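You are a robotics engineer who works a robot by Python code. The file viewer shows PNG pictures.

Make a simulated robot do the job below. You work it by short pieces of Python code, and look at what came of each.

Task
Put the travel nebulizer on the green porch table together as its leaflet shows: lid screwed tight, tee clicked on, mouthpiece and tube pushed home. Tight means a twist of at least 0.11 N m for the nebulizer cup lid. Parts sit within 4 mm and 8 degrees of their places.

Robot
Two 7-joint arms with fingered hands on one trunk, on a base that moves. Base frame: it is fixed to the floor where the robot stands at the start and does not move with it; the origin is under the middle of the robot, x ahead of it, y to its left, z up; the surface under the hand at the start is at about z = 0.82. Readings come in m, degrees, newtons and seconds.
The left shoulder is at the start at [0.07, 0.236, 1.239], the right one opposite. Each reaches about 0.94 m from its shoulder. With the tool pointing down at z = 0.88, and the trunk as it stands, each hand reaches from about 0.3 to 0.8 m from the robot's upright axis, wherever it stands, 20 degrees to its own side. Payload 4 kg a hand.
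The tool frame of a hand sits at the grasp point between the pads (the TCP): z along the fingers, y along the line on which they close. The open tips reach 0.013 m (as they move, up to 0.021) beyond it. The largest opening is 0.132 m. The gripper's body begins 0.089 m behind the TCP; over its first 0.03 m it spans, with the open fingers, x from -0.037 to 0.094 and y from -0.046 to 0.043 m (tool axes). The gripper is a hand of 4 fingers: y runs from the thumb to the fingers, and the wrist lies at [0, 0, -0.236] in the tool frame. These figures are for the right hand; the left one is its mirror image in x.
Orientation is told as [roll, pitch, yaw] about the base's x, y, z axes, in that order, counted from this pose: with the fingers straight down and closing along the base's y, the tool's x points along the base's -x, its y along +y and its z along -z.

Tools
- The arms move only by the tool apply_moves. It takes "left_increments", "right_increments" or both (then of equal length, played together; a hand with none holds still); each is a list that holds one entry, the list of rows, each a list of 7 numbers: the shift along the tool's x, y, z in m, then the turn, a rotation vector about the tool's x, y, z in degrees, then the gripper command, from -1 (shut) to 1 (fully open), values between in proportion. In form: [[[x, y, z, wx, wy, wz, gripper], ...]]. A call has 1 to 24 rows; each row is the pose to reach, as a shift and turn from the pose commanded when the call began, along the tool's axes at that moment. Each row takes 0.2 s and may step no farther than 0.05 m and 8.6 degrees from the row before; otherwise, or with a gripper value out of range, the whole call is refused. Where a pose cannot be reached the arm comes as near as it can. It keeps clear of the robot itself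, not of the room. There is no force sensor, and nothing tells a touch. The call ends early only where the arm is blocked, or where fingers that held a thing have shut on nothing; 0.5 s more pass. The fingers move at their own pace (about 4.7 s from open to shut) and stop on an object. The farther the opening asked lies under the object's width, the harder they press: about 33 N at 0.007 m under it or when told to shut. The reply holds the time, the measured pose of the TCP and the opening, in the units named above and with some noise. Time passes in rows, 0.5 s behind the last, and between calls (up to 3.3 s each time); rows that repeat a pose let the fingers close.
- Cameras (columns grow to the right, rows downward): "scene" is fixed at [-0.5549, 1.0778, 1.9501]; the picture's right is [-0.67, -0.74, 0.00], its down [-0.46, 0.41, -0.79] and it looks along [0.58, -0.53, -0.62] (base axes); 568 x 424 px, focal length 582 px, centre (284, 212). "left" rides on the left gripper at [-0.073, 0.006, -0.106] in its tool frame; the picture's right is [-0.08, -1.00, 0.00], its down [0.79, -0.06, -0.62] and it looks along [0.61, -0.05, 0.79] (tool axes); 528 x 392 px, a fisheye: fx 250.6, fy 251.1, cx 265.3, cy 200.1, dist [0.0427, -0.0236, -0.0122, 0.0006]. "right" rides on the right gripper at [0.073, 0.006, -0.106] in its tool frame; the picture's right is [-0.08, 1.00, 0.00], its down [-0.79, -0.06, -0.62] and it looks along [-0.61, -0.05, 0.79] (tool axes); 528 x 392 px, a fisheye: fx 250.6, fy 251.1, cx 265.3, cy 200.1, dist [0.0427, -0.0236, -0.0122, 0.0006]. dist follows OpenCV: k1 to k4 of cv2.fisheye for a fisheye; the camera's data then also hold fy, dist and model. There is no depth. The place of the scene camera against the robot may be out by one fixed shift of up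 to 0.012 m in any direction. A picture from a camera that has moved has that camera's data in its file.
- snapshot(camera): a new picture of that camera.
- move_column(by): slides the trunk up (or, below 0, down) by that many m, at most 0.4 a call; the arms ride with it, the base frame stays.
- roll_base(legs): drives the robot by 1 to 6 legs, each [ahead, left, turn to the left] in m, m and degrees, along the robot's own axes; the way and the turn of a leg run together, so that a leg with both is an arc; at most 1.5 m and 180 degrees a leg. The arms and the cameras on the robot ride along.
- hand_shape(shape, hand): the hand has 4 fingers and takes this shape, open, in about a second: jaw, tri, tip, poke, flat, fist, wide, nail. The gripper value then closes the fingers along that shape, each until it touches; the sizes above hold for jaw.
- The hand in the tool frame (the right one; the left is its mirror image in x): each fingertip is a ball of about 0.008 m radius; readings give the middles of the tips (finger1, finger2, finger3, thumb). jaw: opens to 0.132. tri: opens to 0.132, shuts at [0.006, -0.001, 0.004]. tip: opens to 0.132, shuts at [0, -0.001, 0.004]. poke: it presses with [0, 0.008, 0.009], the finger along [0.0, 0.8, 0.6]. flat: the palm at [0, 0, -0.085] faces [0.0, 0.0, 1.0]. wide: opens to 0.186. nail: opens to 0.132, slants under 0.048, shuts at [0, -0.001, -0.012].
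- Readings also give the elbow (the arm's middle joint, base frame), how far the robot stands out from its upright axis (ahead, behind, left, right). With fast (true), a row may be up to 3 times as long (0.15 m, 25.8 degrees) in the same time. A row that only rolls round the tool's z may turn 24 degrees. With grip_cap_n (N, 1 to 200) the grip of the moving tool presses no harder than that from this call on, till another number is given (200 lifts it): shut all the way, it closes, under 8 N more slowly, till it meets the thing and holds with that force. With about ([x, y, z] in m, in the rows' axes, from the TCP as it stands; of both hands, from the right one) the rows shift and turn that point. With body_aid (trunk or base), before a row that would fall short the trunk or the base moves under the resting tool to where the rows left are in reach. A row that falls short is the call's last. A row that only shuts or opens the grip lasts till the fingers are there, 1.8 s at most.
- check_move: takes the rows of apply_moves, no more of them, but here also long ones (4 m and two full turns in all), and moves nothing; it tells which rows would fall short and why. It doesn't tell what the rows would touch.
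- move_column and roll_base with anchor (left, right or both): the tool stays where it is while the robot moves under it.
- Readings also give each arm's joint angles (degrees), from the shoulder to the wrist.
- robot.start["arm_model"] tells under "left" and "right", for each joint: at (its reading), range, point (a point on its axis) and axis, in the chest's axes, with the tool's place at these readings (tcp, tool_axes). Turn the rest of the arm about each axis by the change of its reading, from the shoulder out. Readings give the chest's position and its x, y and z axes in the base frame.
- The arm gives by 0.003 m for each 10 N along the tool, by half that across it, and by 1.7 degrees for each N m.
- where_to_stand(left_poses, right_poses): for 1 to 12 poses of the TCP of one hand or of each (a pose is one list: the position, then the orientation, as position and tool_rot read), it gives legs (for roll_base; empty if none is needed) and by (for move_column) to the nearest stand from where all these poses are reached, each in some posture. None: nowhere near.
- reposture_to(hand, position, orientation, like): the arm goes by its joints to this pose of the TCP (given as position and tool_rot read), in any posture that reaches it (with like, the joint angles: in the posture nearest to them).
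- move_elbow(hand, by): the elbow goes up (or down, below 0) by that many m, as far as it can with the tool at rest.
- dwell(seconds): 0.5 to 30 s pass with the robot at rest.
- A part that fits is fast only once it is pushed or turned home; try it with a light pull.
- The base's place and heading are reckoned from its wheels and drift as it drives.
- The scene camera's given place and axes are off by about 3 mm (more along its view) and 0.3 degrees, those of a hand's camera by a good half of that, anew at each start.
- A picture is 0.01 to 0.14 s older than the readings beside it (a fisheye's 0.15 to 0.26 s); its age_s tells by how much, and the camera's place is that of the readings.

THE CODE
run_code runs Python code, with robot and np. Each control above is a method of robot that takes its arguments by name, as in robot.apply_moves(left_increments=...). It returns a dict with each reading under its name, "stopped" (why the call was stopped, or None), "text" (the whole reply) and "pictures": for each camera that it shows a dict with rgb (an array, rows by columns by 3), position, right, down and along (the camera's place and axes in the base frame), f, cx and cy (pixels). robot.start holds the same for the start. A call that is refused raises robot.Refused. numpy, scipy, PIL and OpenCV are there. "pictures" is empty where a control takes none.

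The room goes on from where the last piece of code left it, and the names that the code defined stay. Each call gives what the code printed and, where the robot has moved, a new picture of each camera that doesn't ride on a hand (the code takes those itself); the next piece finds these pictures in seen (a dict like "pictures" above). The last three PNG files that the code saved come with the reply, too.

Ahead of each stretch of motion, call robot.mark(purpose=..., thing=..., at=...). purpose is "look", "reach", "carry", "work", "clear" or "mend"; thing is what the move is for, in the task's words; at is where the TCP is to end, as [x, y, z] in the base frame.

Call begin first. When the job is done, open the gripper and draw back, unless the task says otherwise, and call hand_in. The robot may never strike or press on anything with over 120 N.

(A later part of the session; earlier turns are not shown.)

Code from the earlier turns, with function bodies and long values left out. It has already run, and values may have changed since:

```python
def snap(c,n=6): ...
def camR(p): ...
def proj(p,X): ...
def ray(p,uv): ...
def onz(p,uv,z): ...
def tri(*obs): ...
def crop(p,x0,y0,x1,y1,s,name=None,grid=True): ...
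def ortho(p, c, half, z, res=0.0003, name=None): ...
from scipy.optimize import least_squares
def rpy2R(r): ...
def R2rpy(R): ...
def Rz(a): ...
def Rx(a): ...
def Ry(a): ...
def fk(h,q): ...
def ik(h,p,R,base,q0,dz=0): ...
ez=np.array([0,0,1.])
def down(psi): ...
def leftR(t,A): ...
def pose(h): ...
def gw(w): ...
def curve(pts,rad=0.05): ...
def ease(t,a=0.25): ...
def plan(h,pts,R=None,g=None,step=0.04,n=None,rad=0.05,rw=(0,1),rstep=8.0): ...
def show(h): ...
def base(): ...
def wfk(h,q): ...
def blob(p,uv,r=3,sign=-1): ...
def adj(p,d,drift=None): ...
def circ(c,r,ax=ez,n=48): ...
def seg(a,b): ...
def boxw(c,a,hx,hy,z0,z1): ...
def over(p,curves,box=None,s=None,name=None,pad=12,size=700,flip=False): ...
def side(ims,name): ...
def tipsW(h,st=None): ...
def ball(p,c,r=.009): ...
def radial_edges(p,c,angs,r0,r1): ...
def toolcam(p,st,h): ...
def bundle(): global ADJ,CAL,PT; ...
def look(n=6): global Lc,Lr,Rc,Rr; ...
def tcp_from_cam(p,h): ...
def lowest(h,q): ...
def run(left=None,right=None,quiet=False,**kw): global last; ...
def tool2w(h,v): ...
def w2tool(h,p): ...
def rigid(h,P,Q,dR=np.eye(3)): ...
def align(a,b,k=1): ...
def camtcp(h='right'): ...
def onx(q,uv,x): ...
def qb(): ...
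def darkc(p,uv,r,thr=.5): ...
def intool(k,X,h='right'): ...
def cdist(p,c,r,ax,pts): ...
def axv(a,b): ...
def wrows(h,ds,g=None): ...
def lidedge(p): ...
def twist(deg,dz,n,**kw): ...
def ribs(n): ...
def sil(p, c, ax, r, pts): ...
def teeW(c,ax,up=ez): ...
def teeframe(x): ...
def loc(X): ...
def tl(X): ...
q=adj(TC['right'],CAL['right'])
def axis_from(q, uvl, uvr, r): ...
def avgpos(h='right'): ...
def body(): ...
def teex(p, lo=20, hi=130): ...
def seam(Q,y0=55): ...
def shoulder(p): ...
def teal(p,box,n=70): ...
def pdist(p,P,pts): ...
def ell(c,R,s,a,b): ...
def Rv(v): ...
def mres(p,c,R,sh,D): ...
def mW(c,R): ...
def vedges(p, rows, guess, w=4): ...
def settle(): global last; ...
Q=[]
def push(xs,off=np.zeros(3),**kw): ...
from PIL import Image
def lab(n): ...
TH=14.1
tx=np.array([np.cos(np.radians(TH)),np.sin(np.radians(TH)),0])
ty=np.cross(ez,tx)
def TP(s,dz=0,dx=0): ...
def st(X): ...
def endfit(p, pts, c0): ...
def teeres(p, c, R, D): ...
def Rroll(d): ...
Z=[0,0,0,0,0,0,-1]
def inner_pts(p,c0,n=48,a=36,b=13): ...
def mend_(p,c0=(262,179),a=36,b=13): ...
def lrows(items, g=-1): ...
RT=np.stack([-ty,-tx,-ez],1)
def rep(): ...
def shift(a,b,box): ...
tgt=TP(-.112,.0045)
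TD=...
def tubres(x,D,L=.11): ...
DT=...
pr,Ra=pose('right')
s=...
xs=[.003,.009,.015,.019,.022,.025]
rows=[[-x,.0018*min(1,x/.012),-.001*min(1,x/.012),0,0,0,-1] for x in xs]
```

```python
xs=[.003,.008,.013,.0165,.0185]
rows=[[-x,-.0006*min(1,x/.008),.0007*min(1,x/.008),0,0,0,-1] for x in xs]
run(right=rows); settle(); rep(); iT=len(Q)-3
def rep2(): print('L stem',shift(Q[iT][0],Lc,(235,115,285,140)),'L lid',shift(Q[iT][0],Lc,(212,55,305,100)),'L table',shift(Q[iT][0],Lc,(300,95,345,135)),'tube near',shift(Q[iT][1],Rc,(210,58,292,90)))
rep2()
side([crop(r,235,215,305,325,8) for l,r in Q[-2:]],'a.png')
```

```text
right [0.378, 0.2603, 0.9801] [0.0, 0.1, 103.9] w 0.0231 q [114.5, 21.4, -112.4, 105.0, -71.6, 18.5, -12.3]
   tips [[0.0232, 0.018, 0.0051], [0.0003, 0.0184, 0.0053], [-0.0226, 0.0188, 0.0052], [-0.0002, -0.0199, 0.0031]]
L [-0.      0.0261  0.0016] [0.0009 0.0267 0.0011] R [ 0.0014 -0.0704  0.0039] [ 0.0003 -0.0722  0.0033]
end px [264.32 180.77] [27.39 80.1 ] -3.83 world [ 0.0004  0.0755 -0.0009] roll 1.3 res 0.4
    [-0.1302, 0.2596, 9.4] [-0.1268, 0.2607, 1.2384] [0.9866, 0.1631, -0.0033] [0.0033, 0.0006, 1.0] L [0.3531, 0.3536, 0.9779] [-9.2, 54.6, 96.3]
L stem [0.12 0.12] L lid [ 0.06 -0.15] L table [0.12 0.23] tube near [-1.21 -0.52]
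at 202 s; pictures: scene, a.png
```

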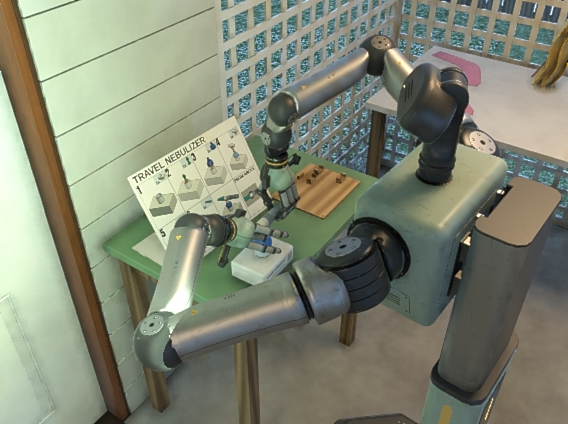

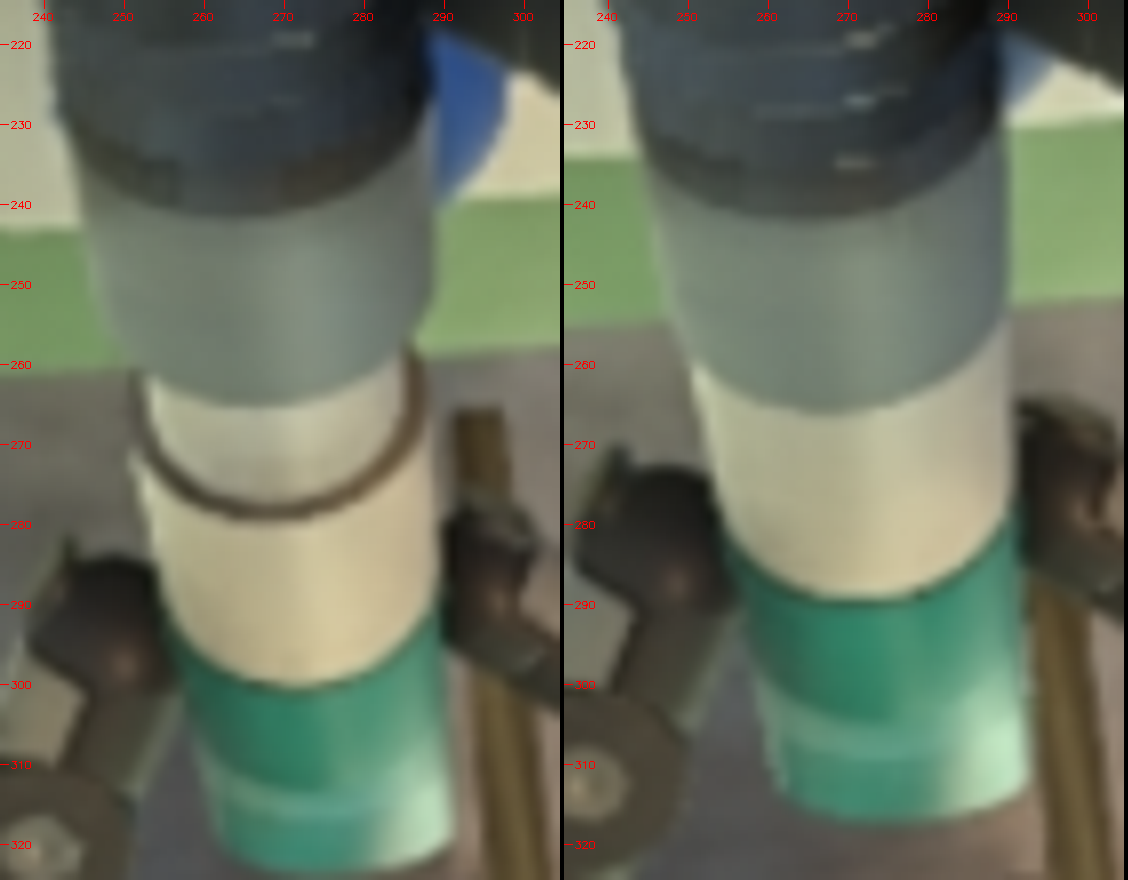

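```python
ks=[.2,.5,.8,1]
run(left=wrows('left',[-ty*.007*k-ez*.0007*k for k in ks]),right=[[-.0075*k,0,0,0,0,0,-1] for k in ks]); settle(); rep(); rep2()
print('tee far seam',shift(Q[-2][1],Rc,(256,280,290,297)),'tube face',shift(Q[-2][1],Rc,(252,256,288,272)))
side([crop(r,235,215,305,325,8) for l,r in Q[-2:]],'a.png')
```

```text
left [0.3548, 0.353, 0.9783] [-9.1, 54.4, 96.3] w 0.0238 q [64.2, 52.9, -71.3, 117.4, -43.9, 6.6, -29.6]
   tips [[-0.0231, 0.0775, 0.0033], [-0.0003, 0.0189, 0.0037], [0.0228, 0.0787, 0.0025], [-0.0003, -0.0184, 0.0027]]
right [0.3773, 0.2613, 0.9813] [0.0, 0.6, 103.8] w 0.0231 q [114.4, 20.7, -112.3, 104.6, -72.2, 18.6, -12.1]
   tips [[0.0232, 0.018, 0.0051], [0.0003, 0.0184, 0.0053], [-0.0226, 0.0188, 0.0052], [-0.0002, -0.0199, 0.0031]]
L [0.0015 0.0252 0.002 ] [0.0002 0.0235 0.0022] R [ 0.0011 -0.0692  0.0049] [-0.0004 -0.0694  0.0037]
end px [264.34 180.85] [28.02 83.86] -4.78 world [-0.0007  0.0741  0.0005] roll 1.6 res 0.65
    [-0.1302, 0.2596, 9.4] [-0.1274, 0.2608, 1.2394] [0.9866, 0.1632, -0.0029] [0.003, 0.0001, 1.0] L [0.3548, 0.3531, 0.9783] [-9.1, 54.4, 96.3]
L stem [-0.84  0.65] L lid [-0.89 -0.24] L table [-0.3   1.07] tube near [-2.05 -2.4 ]
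tee far seam [0.76 0.18] tube face [ 0.48 -0.31]
at 203 s; pictures: scene, a.png
```

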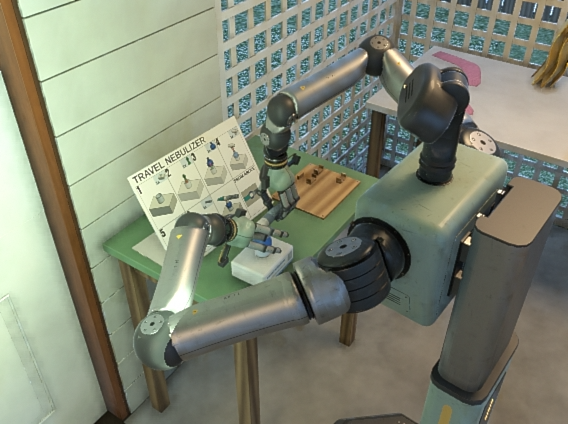

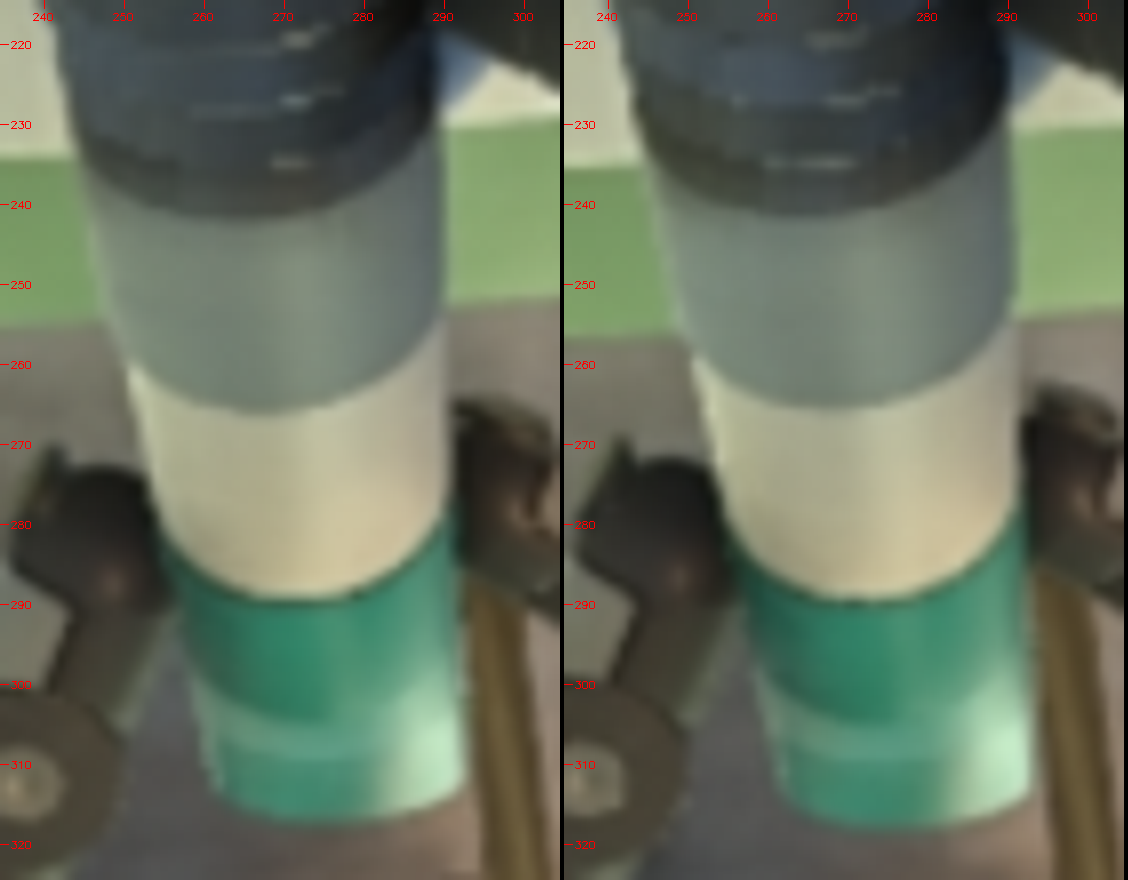

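```python
ks=[.3,.7,1]
run(left=wrows('left',[ty*.007*k+ez*.0007*k for k in ks]),right=[[.0075*k,0,0,0,0,0,-1] for k in ks],quiet=True); look(); Q.append((Lc,Rc))
run(right=[Z,[.002,0,0,0,0,0,-1],[.0045,0,0,0,0,0,-1]],grip_cap_n=3); settle(); rep(); rep2()
for l,r in Q[-3:]: print('tee far seam',shift(Q[-4][1],r,(256,280,290,297)),'tube face',shift(Q[-4][1],r,(252,256,288,272)),'tube near',shift(Q[iT][1],r,(210,58,292,90)))
side([crop(r,235,215,305,325,8) for l,r in Q[-2:]],'a.png')
```

```text
right [0.3777, 0.26, 0.9797] [0.2, -0.1, 104.0] w 0.0227 q [114.4, 21.9, -112.3, 105.5, -71.6, 18.3, -12.5]
   tips [[0.0233, 0.0191, 0.0057], [0.0004, 0.0192, 0.0062], [-0.0228, 0.0203, 0.0042], [0.0002, -0.0218, 0.0039]]
L [0.0002 0.0284 0.0022] [0.0003 0.0291 0.0015] R [ 0.0011 -0.0711  0.0034] [ 0.0004 -0.0737  0.0025]
end px [262.35 180.67] [27.63 80.83] -4.58 world [-0.001   0.0779 -0.0005] roll 1.4 res 0.5
    [-0.1302, 0.2597, 9.4] [-0.1258, 0.2623, 1.2391] [0.9866, 0.1633, -0.0036] [0.0034, 0.0013, 1.0] L [0.3528, 0.3559, 0.9785] [-9.3, 54.8, 96.3]
L stem [0.05 0.87] L lid [0.3  1.72] L table [-0.24  0.51] tube near [-1.01 -1.23]
tee far seam [0.76 0.18] tube face [ 0.48 -0.31] tube near [-2.05 -2.4 ]
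tee far seam [ 0.03 -0.2 ] tube face [ 0.3  -0.24] tube near [-1.36 -0.51]
tee far seam [-0.55  1.19] tube face [-0.35  0.65] tube near [-1.01 -1.23]
at 206 s; pictures: scene, a.png
```

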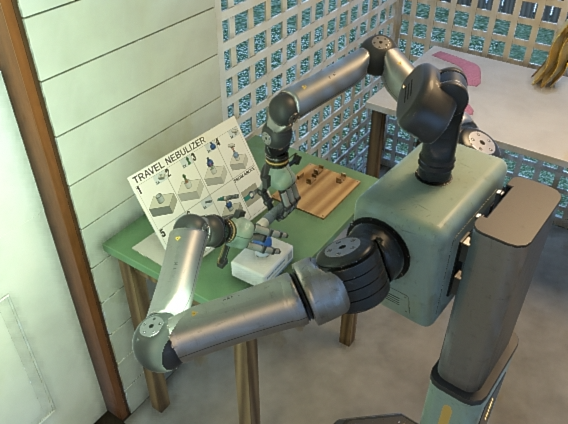

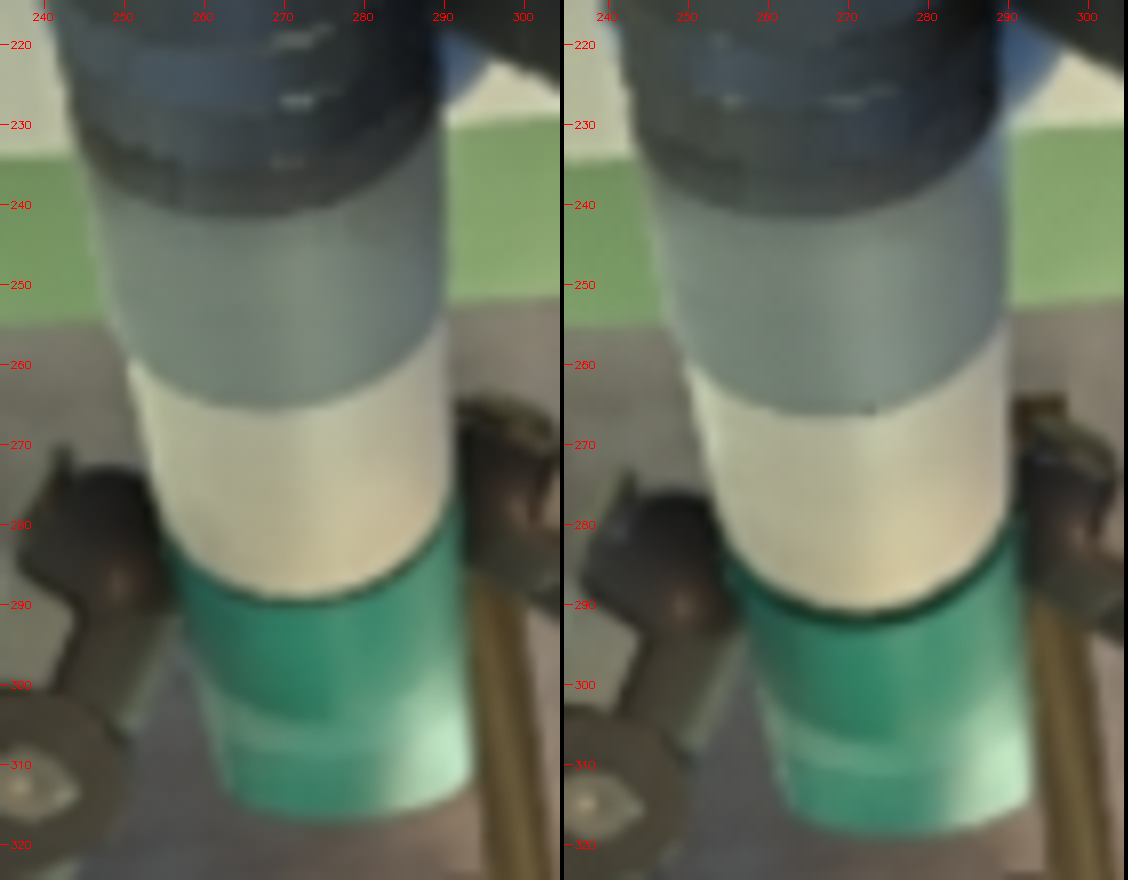

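```python
run(left=wrows('left',[-ty*.0013,-ty*.0027]),right=[[.0015,0,0,0,0,0,-1],[.003,0,0,0,0,0,-1]]); settle(); rep(); rep2()
for l,r in Q[-3:]: print('tee far seam',shift(Q[-5][1],r,(256,280,290,297)),'tube face',shift(Q[-5][1],r,(252,256,288,272)),'tube near',shift(Q[iT][1],r,(210,58,292,90)))
side([crop(r,235,215,305,325,8) for l,r in Q[-2:]],'a.png')
```

```text
left [0.3531, 0.3538, 0.9766] [-9.3, 54.8, 96.3] w 0.024 q [64.0, 53.2, -71.1, 117.8, -43.7, 6.6, -29.7]
   tips [[-0.0231, 0.0775, 0.0033], [-0.0001, 0.0191, 0.0059], [0.0228, 0.0787, 0.0025], [0.0, -0.0204, 0.0031]]
right [0.3777, 0.2556, 0.9805] [0.2, 0.0, 104.0] w 0.0239 q [114.4, 22.4, -112.4, 105.7, -71.7, 18.2, -12.7]
   tips [[0.0233, 0.02, 0.0048], [-0.0006, 0.0196, 0.005], [-0.0228, 0.0203, 0.0042], [0.0002, -0.0218, 0.0039]]
L [-0.      0.0262 -0.0001] [-0.0003  0.0267  0.0003] R [-0.     -0.0748  0.0044] [-0.0002 -0.0763  0.0021]
end px [262.52 183.02] [27.94 81.03] -4.21 world [-0.0014  0.0759 -0.001 ] roll 1.3 res 0.53
    [-0.1302, 0.2597, 9.4] [-0.1256, 0.2624, 1.2392] [0.9866, 0.1633, -0.0038] [0.0036, 0.0014, 1.0] L [0.3531, 0.3537, 0.9762] [-9.3, 54.8, 96.2]
L stem [0.89 0.8 ] L lid [0.85 0.42] L table [0.32 0.14] tube near [-0.37 -1.34]
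tee far seam [ 0.03 -0.2 ] tube face [ 0.3  -0.24] tube near [-1.36 -0.51]
tee far seam [-0.55  1.19] tube face [-0.35  0.65] tube near [-1.01 -1.23]
Traceback (most recent call last):
  File "code120", line 2, in <module>
    for l,r in Q[-3:]: print('tee far seam',shift(Q[-5][1],r,(256,280,290,297)),'tube face',shift(Q[-5][1],r,(252,256,288,272)),'tube near',shift(Q[iT][1],r,(210,58,292,90)))
                                                                                            ~~~~~^^^^^^^^^^^^^^^^^^^^^^^^^^^^^^
  File "code105", line 5, in shift
    _,W=cv2.findTransformECC(f(a)[y0:y1,x0:x1],f(b),W,cv2.MOTION_TRANSLATION,(3,200,1e-6),None,1)
        ~~~~~~~~~~~~~~~~~~~~^^^^^^^^^^^^^^^^^^^^^^^^^^^^^^^^^^^^^^^^^^^^^^^^^^^^^^^^^^^^^^^^^^^^^
cv2.error: OpenCV(4.12.0) /io/opencv/modules/video/src/ecc.cpp:589: error: (-7:Iterations do not converge) The algorithm stopped before its convergence. The correlation is going to be minimized. Images may be uncorrelated or non-overlapped in function 'findTransformECC'
at 208 s; pictures: scene
```

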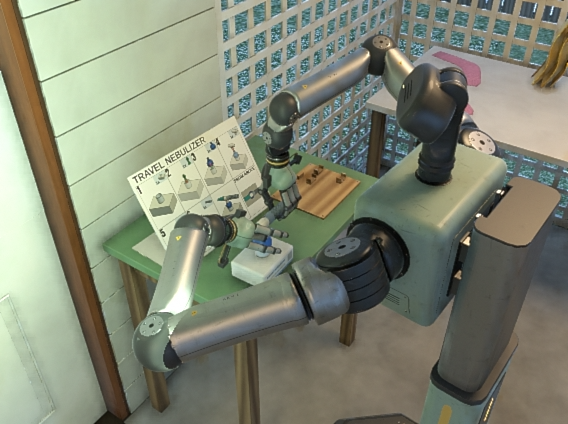

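```python
side([crop(r,235,215,305,325,8) for l,r in Q[-2:]],'a.png')
R_=snap('right',16); L_=snap('left',16)
Image.fromarray(np.rot90(crop(R_,0,0,150,330,5,grid=False),-1)).save('b.png')
Image.fromarray(np.rot90(crop(L_,335,30,528,280,5,grid=False),2)).save('c.png')
```

```text
at 208 s; pictures: a.png, b.png, c.png
```

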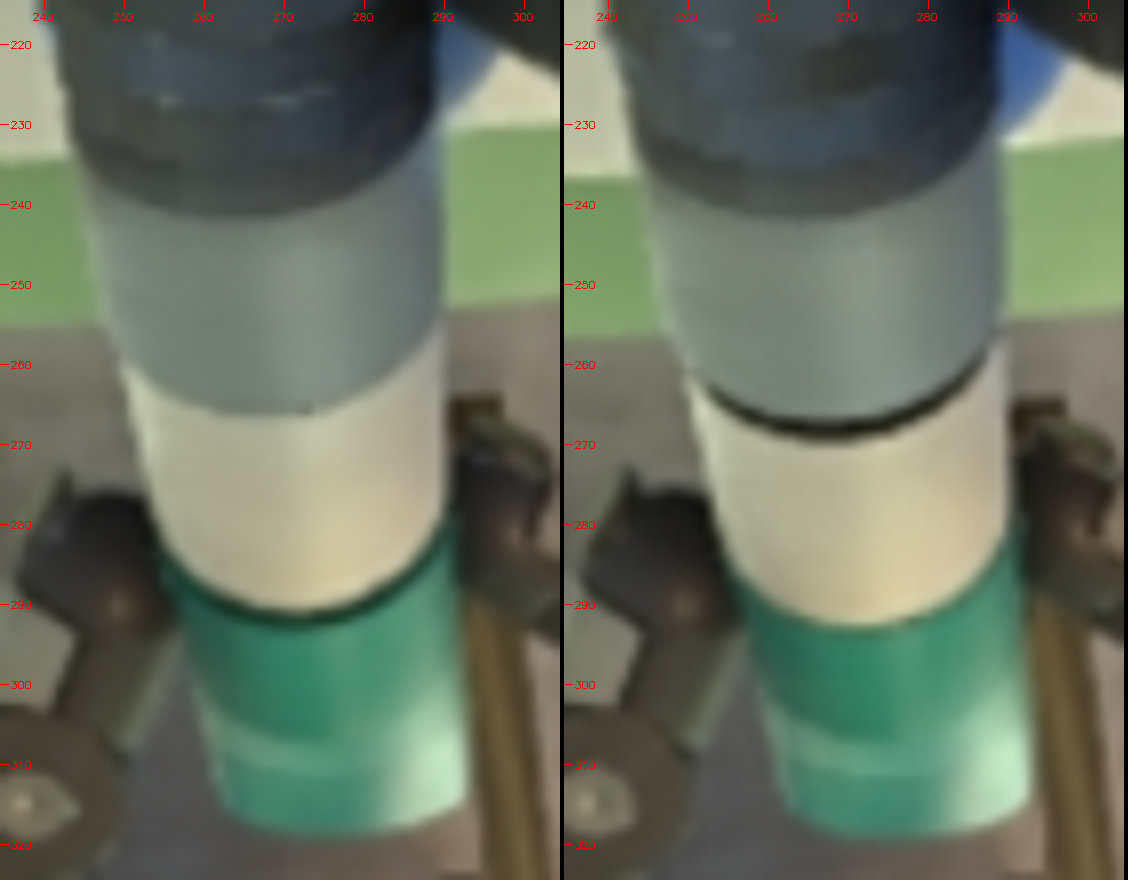

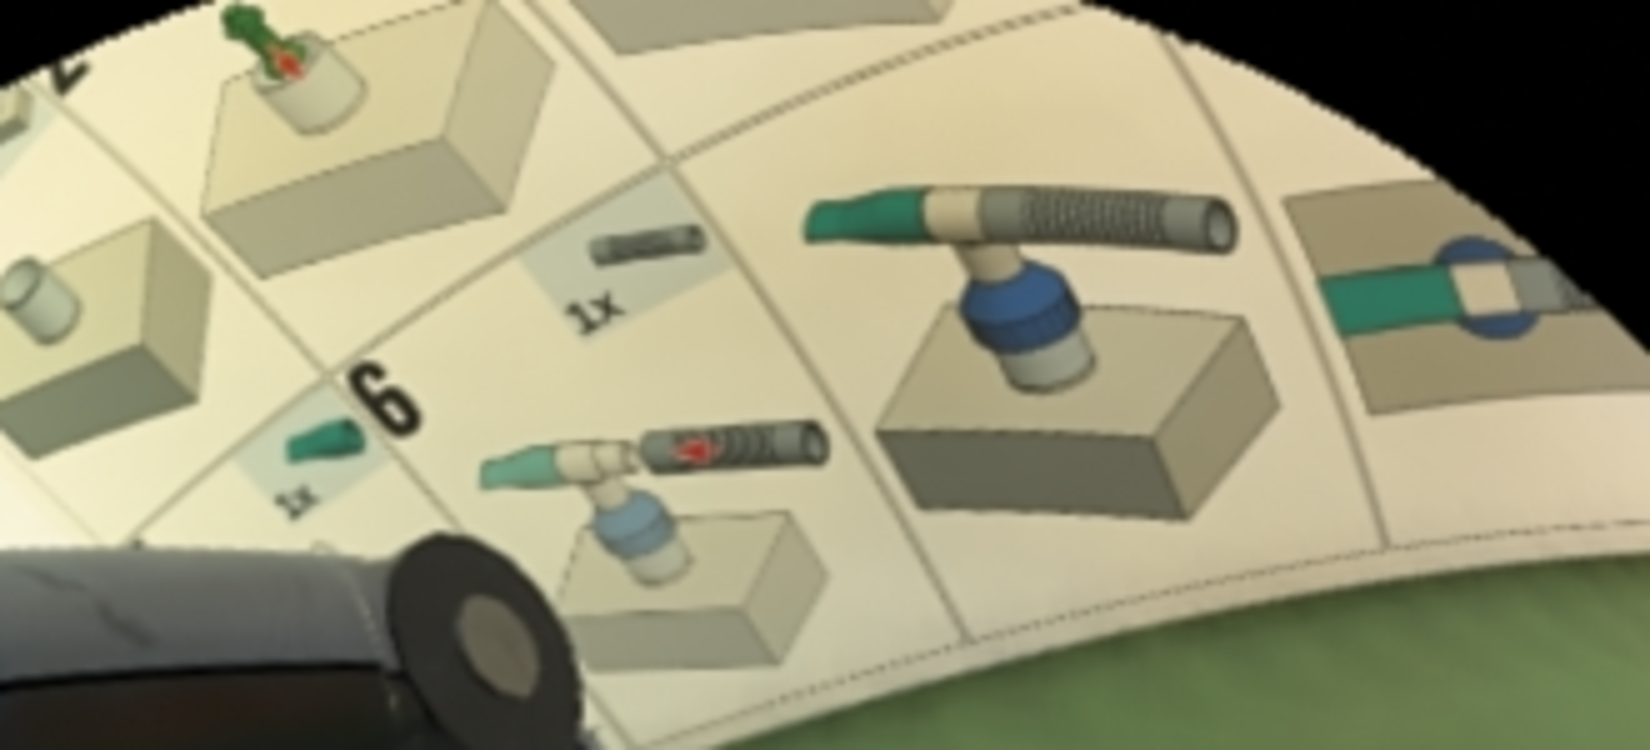

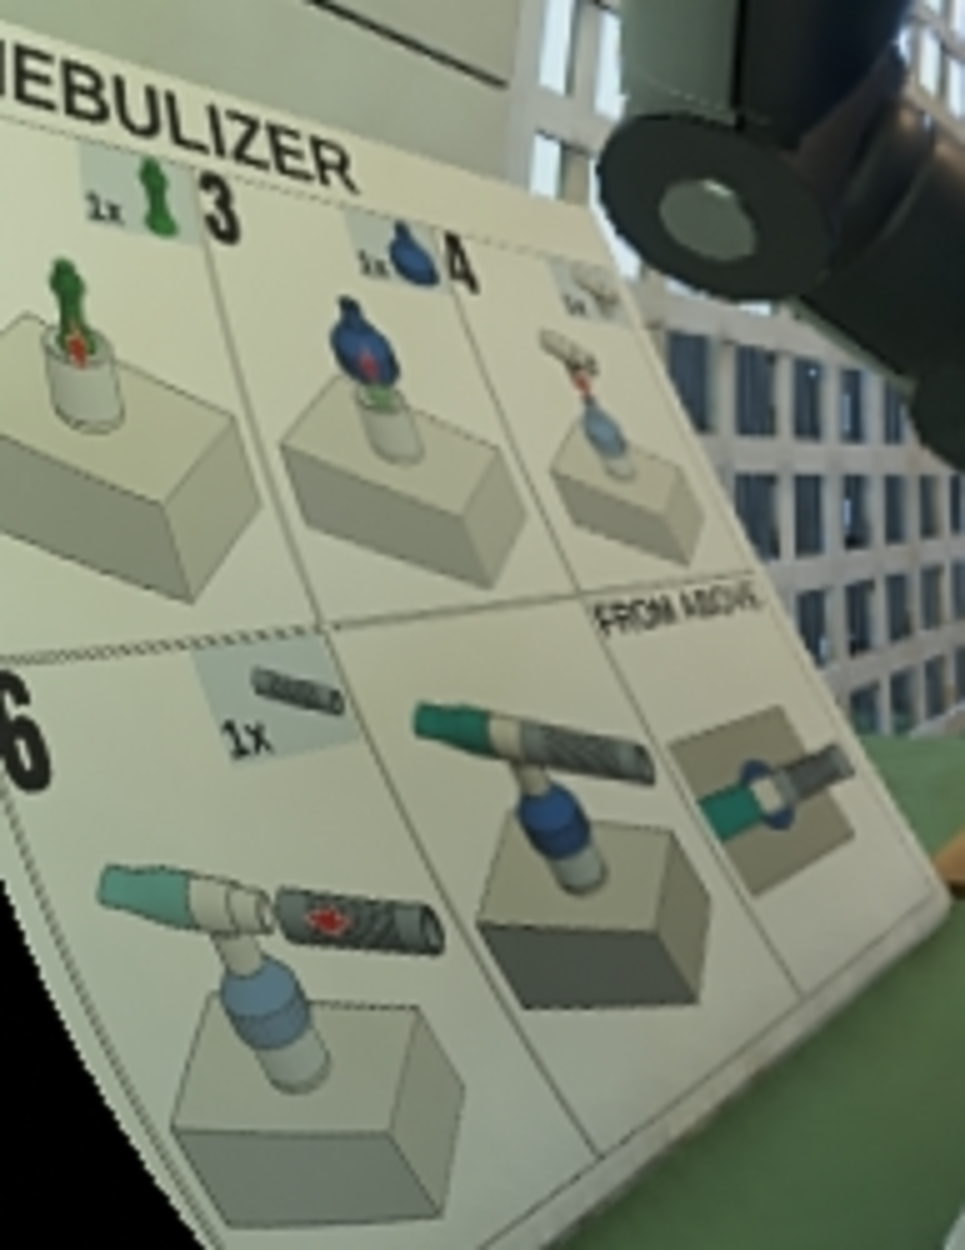

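```python
side([crop(globals()[n],215,255,290,345,5) for n in ('L12','La','Lb','L14')],'a.png')
Lrows=plan('left',[TP(.215,.001)],None,-1,n=12)
Rrows=plan('right',[TP(-.112,.0035),TP(-.10,.045),TP(.095,.045),TP(.105,.0035)],None,-1,n=18,rad=.025)
Lrows+=[Lrows[-1]]*6
print(robot.check_move(left_increments=[Lrows],right_increments=[Rrows])['text'])
pr,Ra=pose('right'); pl,Rl=pose('left')
for a,b in zip(Lrows,Rrows): print(st(pl+Rl@np.array(a[:3])),st(pr+Ra@np.array(b[:3])))
```

```text
every row is in reach
left fingertips at the last pose, as now bent (base frame): [[0.231, 0.528, 0.952], [0.29, 0.528, 0.976], [0.233, 0.501, 0.99], [0.327, 0.538, 0.98]]
right fingertips at the last pose, as now bent (base frame): [[0.321, 0.403, 0.974], [0.315, 0.425, 0.974], [0.309, 0.447, 0.973], [0.356, 0.435, 0.975]]
[-0.      0.0297 -0.0001] [-0.     -0.0773  0.0043]
[-0.      0.0402 -0.    ] [-0.     -0.0846  0.0042]
[-0.      0.0577  0.0001] [-0.     -0.0967  0.0041]
[-0.      0.0786  0.0002] [-0.     -0.1074  0.0148]
[-0.      0.0996  0.0003] [-0.     -0.1008  0.0346]
[-0.      0.1206  0.0005] [ 0.     -0.0819  0.0445]
[-0.      0.1416  0.0006] [ 0.     -0.0601  0.045 ]
[-0.      0.1626  0.0007] [ 0.     -0.0382  0.045 ]
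[-0.      0.1835  0.0008] [-0.     -0.0163  0.045 ]
[-0.      0.201   0.0009] [0.     0.0055 0.045 ]
[-0.      0.2115  0.001 ] [0.     0.0274 0.045 ]
[-0.     0.215  0.001] [-0.      0.0492  0.045 ]
[-0.     0.215  0.001] [0.     0.0711 0.045 ]
[-0.     0.215  0.001] [0.     0.0911 0.039 ]
[-0.     0.215  0.001] [-0.      0.0999  0.0247]
[-0.     0.215  0.001] [0.     0.1027 0.0129]
[-0.     0.215  0.001] [0.     0.1044 0.0059]
[-0.     0.215  0.001] [-0.      0.105   0.0035]
at 208 s; pictures: scene, a.png
```

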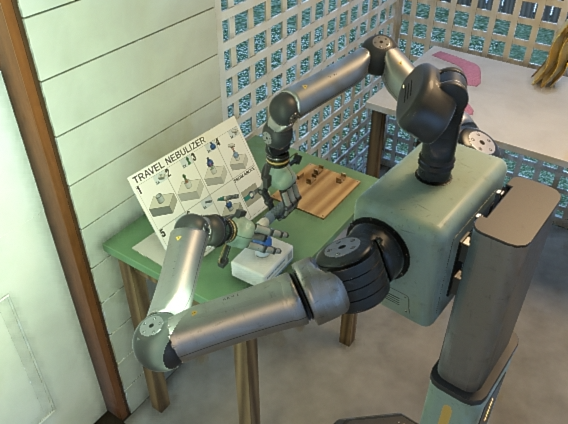

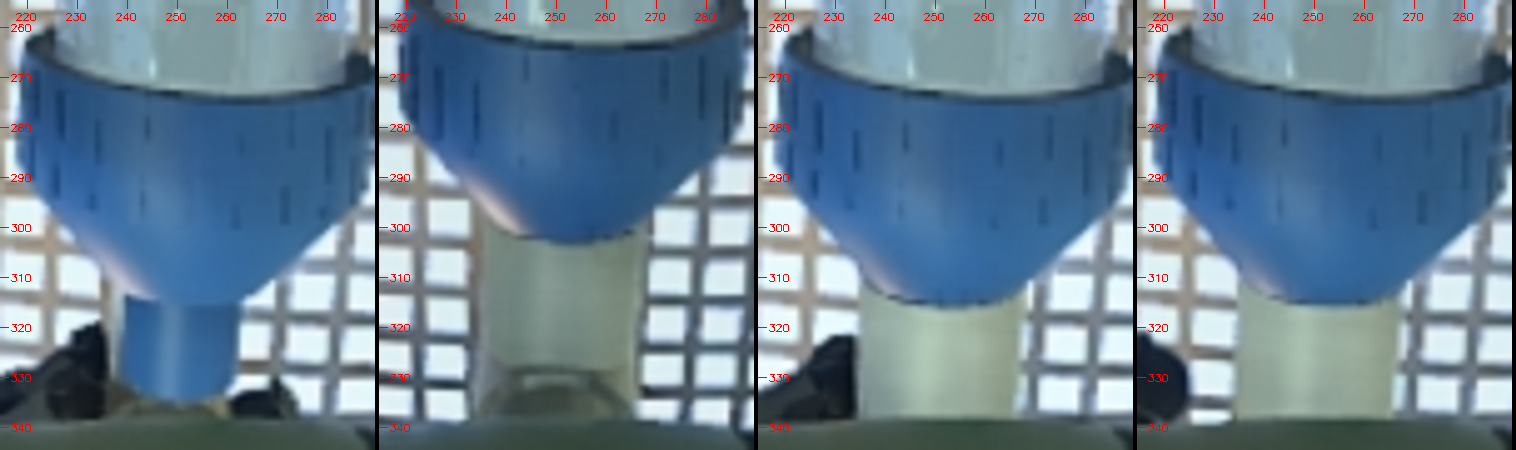

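```python
robot.mark(purpose='mend',thing='mouthpiece and tube',at=list(map(float,TP(-.104,.003))))
ks=[.08,.3,.62,.9,1]
run(left=wrows('left',[ty*.035*k+ez*.0008*k for k in ks]),right=wrows('right',[-ty*.030*k for k in ks]),grip_cap_n=12); settle(); rep(); iW=len(Q)-1
side([crop(Rr,205,55,300,140,6),crop(Rr,235,225,310,350,9)],'a.png'); crop(Lr,165,110,365,240,6,'b.png')
```

```text
left [0.3459, 0.3861, 0.9787] [-9.3, 54.7, 96.1] w 0.0234 q [65.0, 58.4, -72.3, 118.4, -42.7, 10.9, -31.3]
   tips [[-0.023, 0.077, 0.0039], [-0.0008, 0.0196, 0.0047], [0.0229, 0.0776, 0.0041], [-0.0003, -0.0208, 0.003]]
right [0.3855, 0.2267, 0.9779] [0.2, 0.0, 104.0] w 0.0226 q [115.0, 26.5, -113.5, 107.1, -72.1, 17.7, -15.8]
   tips [[0.0234, 0.0184, 0.0044], [0.0, 0.0192, 0.0059], [-0.0228, 0.0203, 0.0042], [0.0, -0.0208, 0.0028]]
L [0.0006 0.0594 0.0024] [0.0005 0.0587 0.0019] R [ 0.0005 -0.1048  0.0019] [ 0.0002 -0.1055  0.003 ]
end px [267.97 178.19] [26.98 78.34] -3.52 world [ 0.0015  0.1067 -0.0011] roll 1.7 res 0.29
    [-0.1302, 0.2597, 9.4] [-0.1258, 0.2622, 1.2388] [0.9866, 0.1633, -0.0036] [0.0034, 0.0012, 1.0] L [0.3456, 0.3861, 0.9787] [-9.3, 54.7, 96.3]
at 210 s; pictures: scene, a.png, b.png
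```

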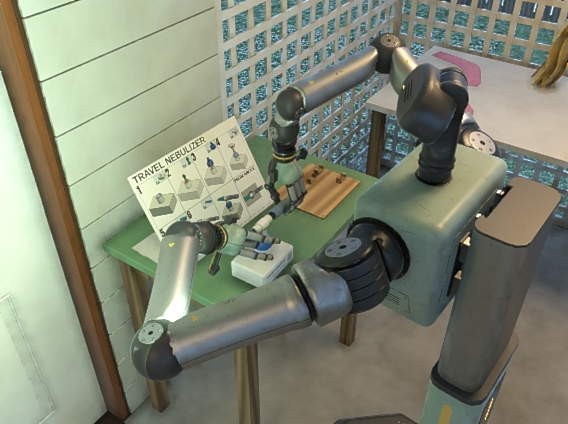

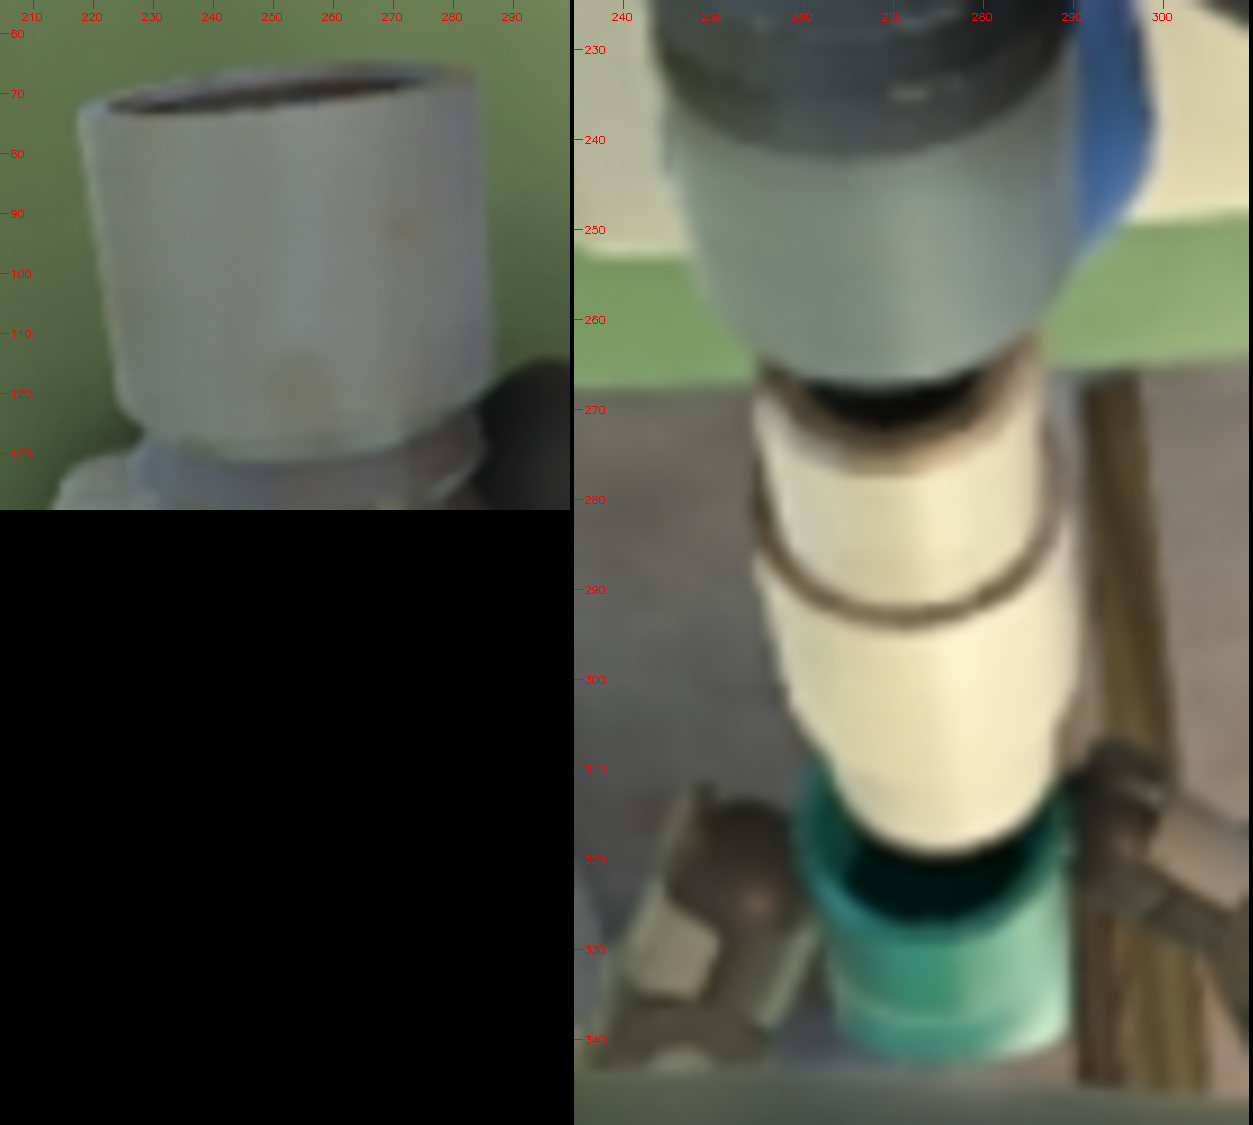

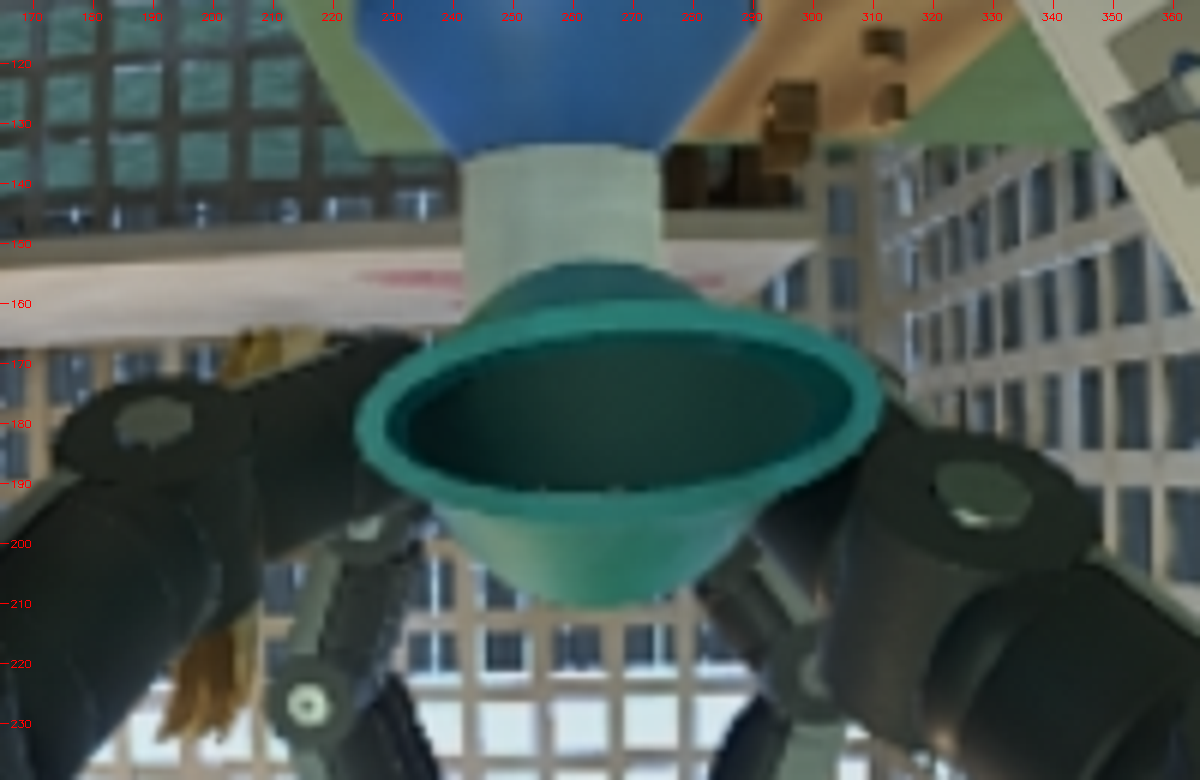

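```python
TD=dict(side=[(218.4,78),(221,100),(223.8,118),(284.6,72),(285.8,95),(286.8,113),(244.9,238),(247,249),(290.4,232),(290.7,246)],near=[(230,74.2),(245,73.3),(260,71.8),(273,69.8),(235,67.6),(250,65.7),(265,64.5)],far=[(250,258.5),(255,264),(261,267),(268,268),(275,266.8),(282,263.3),(287,258.5)])
s=least_squares(lambda x:tubres(x,TD,.1095),[0,0,.004,0,0],x_scale=[.001]*3+[1,1]); R=Rv([0,s.x[3],s.x[4]]); print(s.x.round(4),np.abs(s.fun).mean().round(2),'face',(s.x[:3]-R[:,0]*.1095/2).round(4))
DT=dict(sh=[(254.2,280),(256.5,287),(262,292.6),(271,294.6),(280,292.7),(286.5,287),(289.6,278)],body=[(255.5,289),(257.7,300),(290.3,285),(290.7,298)],arm=[(254.5,268),(256.5,280),(286.2,266),(286.5,277),(263.3,311),(287.8,308)],sh2=[(273.5,311.3)])
for sx in (-.0895,-.0905,-.0915):
    s=least_squares(lambda x:teeres(q,np.r_[sx,x[:2]],Rv([0,0,x[2]]),DT),[0,.003,0],x_scale=[.001,.001,1]); print(sx,s.x.round(4),np.abs(s.fun).mean())
F=[(259.3,315),(261,322),(266,327.5),(274,329.3),(282,327.3),(288,321),(289.7,314),(261.5,309)]
s=least_squares(lambda x:pdist(q,ell(np.r_[-.152,x],np.eye(3),0,.0142,.0142),F),[0,.003],x_scale=.001); print('mouth face',s.x.round(4),s.fun.round(1))
s=least_squares(lambda x:pdist(Lc,ell(TP(.068,x[1],x[0]),RT,0,.0142,.0142),[(248,159),(256,154.2),(264,152.9),(273,154.5),(281,159.5),(242,200),(251,207.5),(264.5,210.5),(277,208),(287,200.5)]),[0,0],x_scale=.001); print('round L',s.x.round(4),s.fun.round(1))
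s=least_squares(lambda x:sil(Lc,TP(0,0,x[0]),ez,x[1],[(241.9,140),(241.9,152),(274.5,140),(274.8,152)]),[0,.0135],x_scale=.001); print('stem L',s.x.round(4))
```

```text
[-0.0015 -0.0004  0.0036 -2.0879 -0.2956] 0.19 face [-0.0562 -0.0002  0.0016]
-0.0895 [-0.0002  0.0015 -0.7604] 0.23540410178179894
-0.0905 [-0.0002  0.0021 -0.7701] 0.24420428970479074
-0.0915 [-0.0003  0.0026 -0.7803] 0.25436697306736644
mouth face [-0.0012  0.0009] [ 0.1 -0.2  0.3  0.   0.  -0.2  0.3  0.1]
round L [ 0.0016 -0.0003] [-0.7  0.1  0.1 -0.2 -1.1 -0.3 -0.3 -0.7 -0.3 -0. ]
stem L [0.0001 0.0124]
at 210 s; pictures: none, as the robot has not moved
```

```python
FP=np.array([-.0562,-.0002,.0016]); ax=-Rv([0,0,-.7])[:,0]
def rrow(x,k,g=-1):
    rv=np.array([0,2.0,-.4])*k; d=ax*x+FP-Rv(rv)@FP+np.array([0,-.0004,.0003])*k
    return [*map(float,d),*map(float,rv),g]
ls=[.003,.009,.016,.023,.029,.0325,.034]
robot.mark(purpose='work',thing='mouthpiece',at=list(map(float,TP(.027,.002))))
run(left=lrows([(-ty*a-tx*.0014*min(1,a/.009),-1.5*min(1,a/.009)) for a in ls]),right=[rrow(.010*(i+1)/7,(i+1)/7) for i in range(7)],quiet=True); look(); Q.append((Lc,Rc)); rep()
ax2=Rv([0,2.0,-.4]).T@ax
robot.mark(purpose='work',thing='tube',at=list(map(float,TP(-.071,.004))))
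rs=[.003,.009,.016,.022,.0255,.028,.0295]; ls=[0,0,0,0,0,.0013,.0025]
run(left=wrows('left',[-ty*a for a in ls]),right=[[*map(float,ax2*a),0,0,0,-1] for a in rs],quiet=True); settle(); rep()
side([crop(r,235,215,305,335,7) for l,r in Q[-2:]],'a.png'); side([crop(l,205,110,325,230,6) for l,r in (Q[-2],Q[-1])],'b.png')
print(shift(Q[iW][1],Rc,(210,58,292,90)))
```

```text
L [-0.0013  0.0259  0.0017] [-0.0005  0.0254  0.0026] R [ 0.0019 -0.0943  0.0053] [ 0.0029 -0.0953  0.0041]
end px [266.94 179.8 ] [27.09 78.84] -3.74 world [-0.      0.074   0.0002] roll 0.7 res 0.31
    [-0.1302, 0.2597, 9.4] [-0.1259, 0.2626, 1.2392] [0.9865, 0.1635, -0.004] [0.0037, 0.0018, 1.0] L [0.3519, 0.3531, 0.978] [-11.4, 54.5, 94.5]
L [-0.0011  0.0252  0.0021] [-0.0003  0.0249  0.0018] R [ 0.001  -0.07    0.0048] [ 0.0004 -0.0699  0.0055]
end px [266.94 178.29] [27.34 79.61] -3.81 world [ 0.0001  0.0743 -0.0008] roll 0.8 res 0.29
    [-0.1302, 0.2596, 9.4] [-0.126, 0.2621, 1.2398] [0.9866, 0.1632, -0.0039] [0.0038, 0.001, 1.0] L [0.3523, 0.3525, 0.9784] [-11.3, 54.2, 94.7]
[-1.17 -2.27]
at 215 s; pictures: scene, a.png, b.png
```

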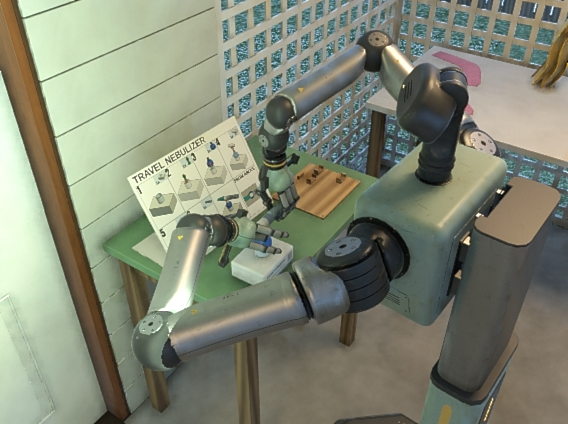

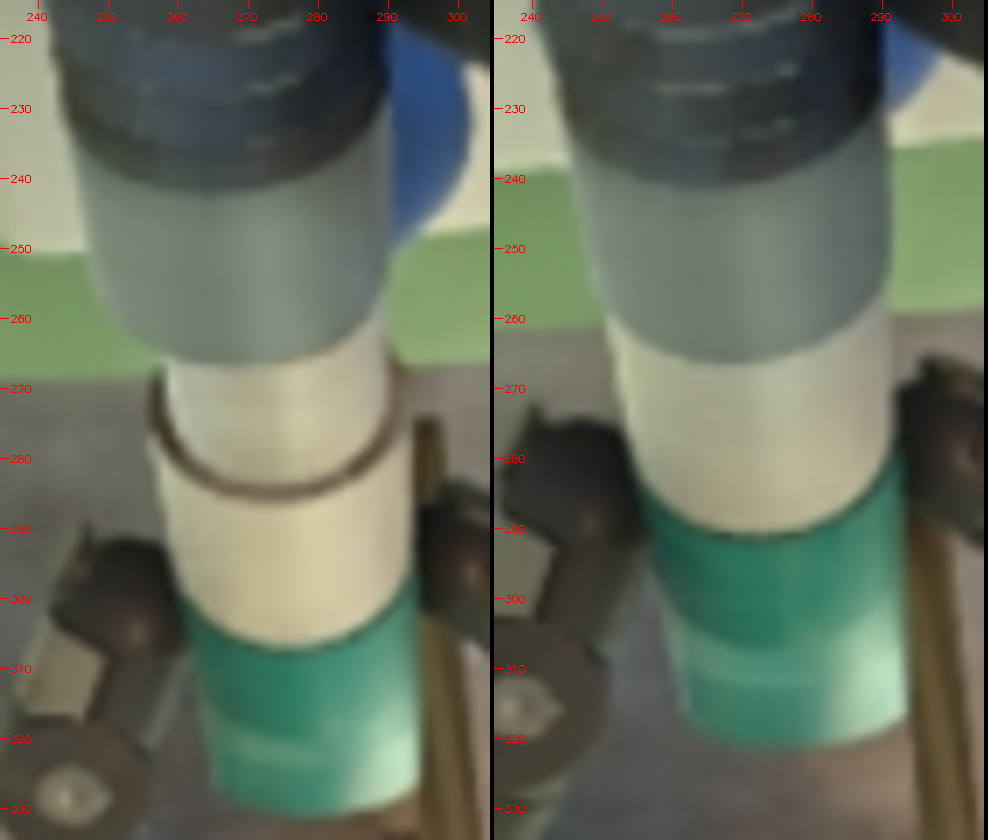

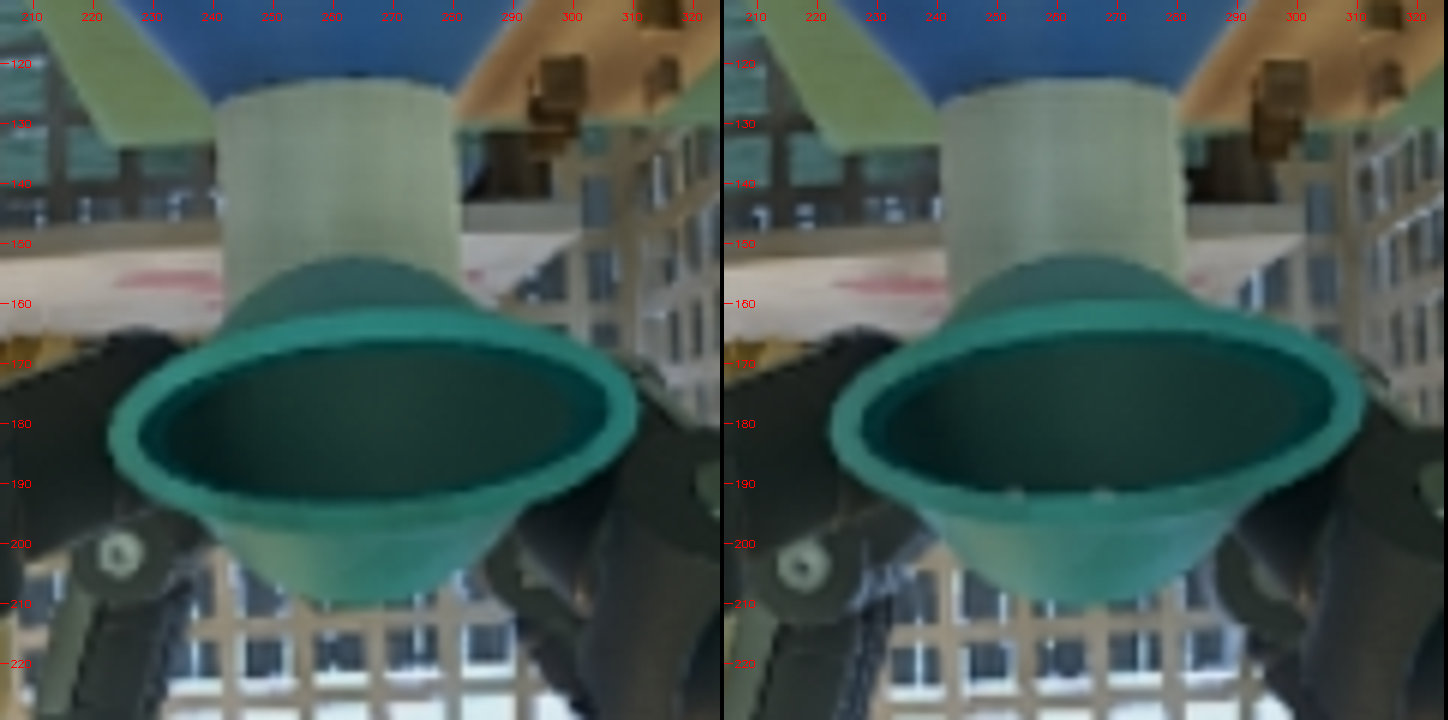

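```python
robot.mark(purpose='clear',thing='mouthpiece and tube',at=list(map(float,pose('right')[0])))
l0=wrows('left',[ty*.0025])[0]; r0=[*map(float,-ax2*.0025),0,0,0,-1]; go=gw(.046)
run(left=[l0,l0[:6]+[go],l0[:6]+[go]],right=[r0,r0[:6]+[go],r0[:6]+[go]]); settle(); rep()
side([crop(r,205,50,305,335,4) for l,r in Q[-2:]],'a.png'); side([crop(l,205,110,325,230,6) for l,r in (Q[-2],Q[-1])],'b.png')
side([crop(Rr,205,50,300,140,7),crop(Rr,235,215,305,335,8)],'c.png')
```

```text
left [0.3509, 0.3521, 0.9803] [-11.6, 54.5, 94.3] w 0.0453 q [64.9, 53.6, -72.5, 118.8, -42.4, 5.6, -30.1]
   tips [[-0.0224, 0.1006, -0.0114], [0.0005, 0.0313, 0.0055], [0.0233, 0.1035, -0.0125], [0.0002, -0.0322, 0.0039]]
right [0.3783, 0.2637, 0.981] [-0.1, 2.1, 104.3] w 0.0457 q [117.4, 18.3, -115.9, 104.8, -69.4, 20.2, -10.9]
   tips [[0.0231, 0.0307, 0.0062], [-0.0001, 0.031, 0.0054], [-0.0229, 0.0314, 0.0063], [0.0001, -0.0331, 0.0035]]
L [-0.0024  0.0253  0.0039] [-0.0015  0.0251  0.003 ] R [ 0.0026 -0.0673  0.0048] [ 0.0001 -0.0678  0.0067]
end px [266.5 171.8] [22.83 80.92] 1.25 world [-0.0011  0.069  -0.0027] roll -3.5 res 1.57
    [-0.1302, 0.2596, 9.4] [-0.1264, 0.2625, 1.2398] [0.9866, 0.1633, -0.0036] [0.0034, 0.0013, 1.0] L [0.351, 0.3522, 0.9802] [-11.6, 54.5, 94.3]
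at 217 s; pictures: scene, a.png, b.png, c.png
```

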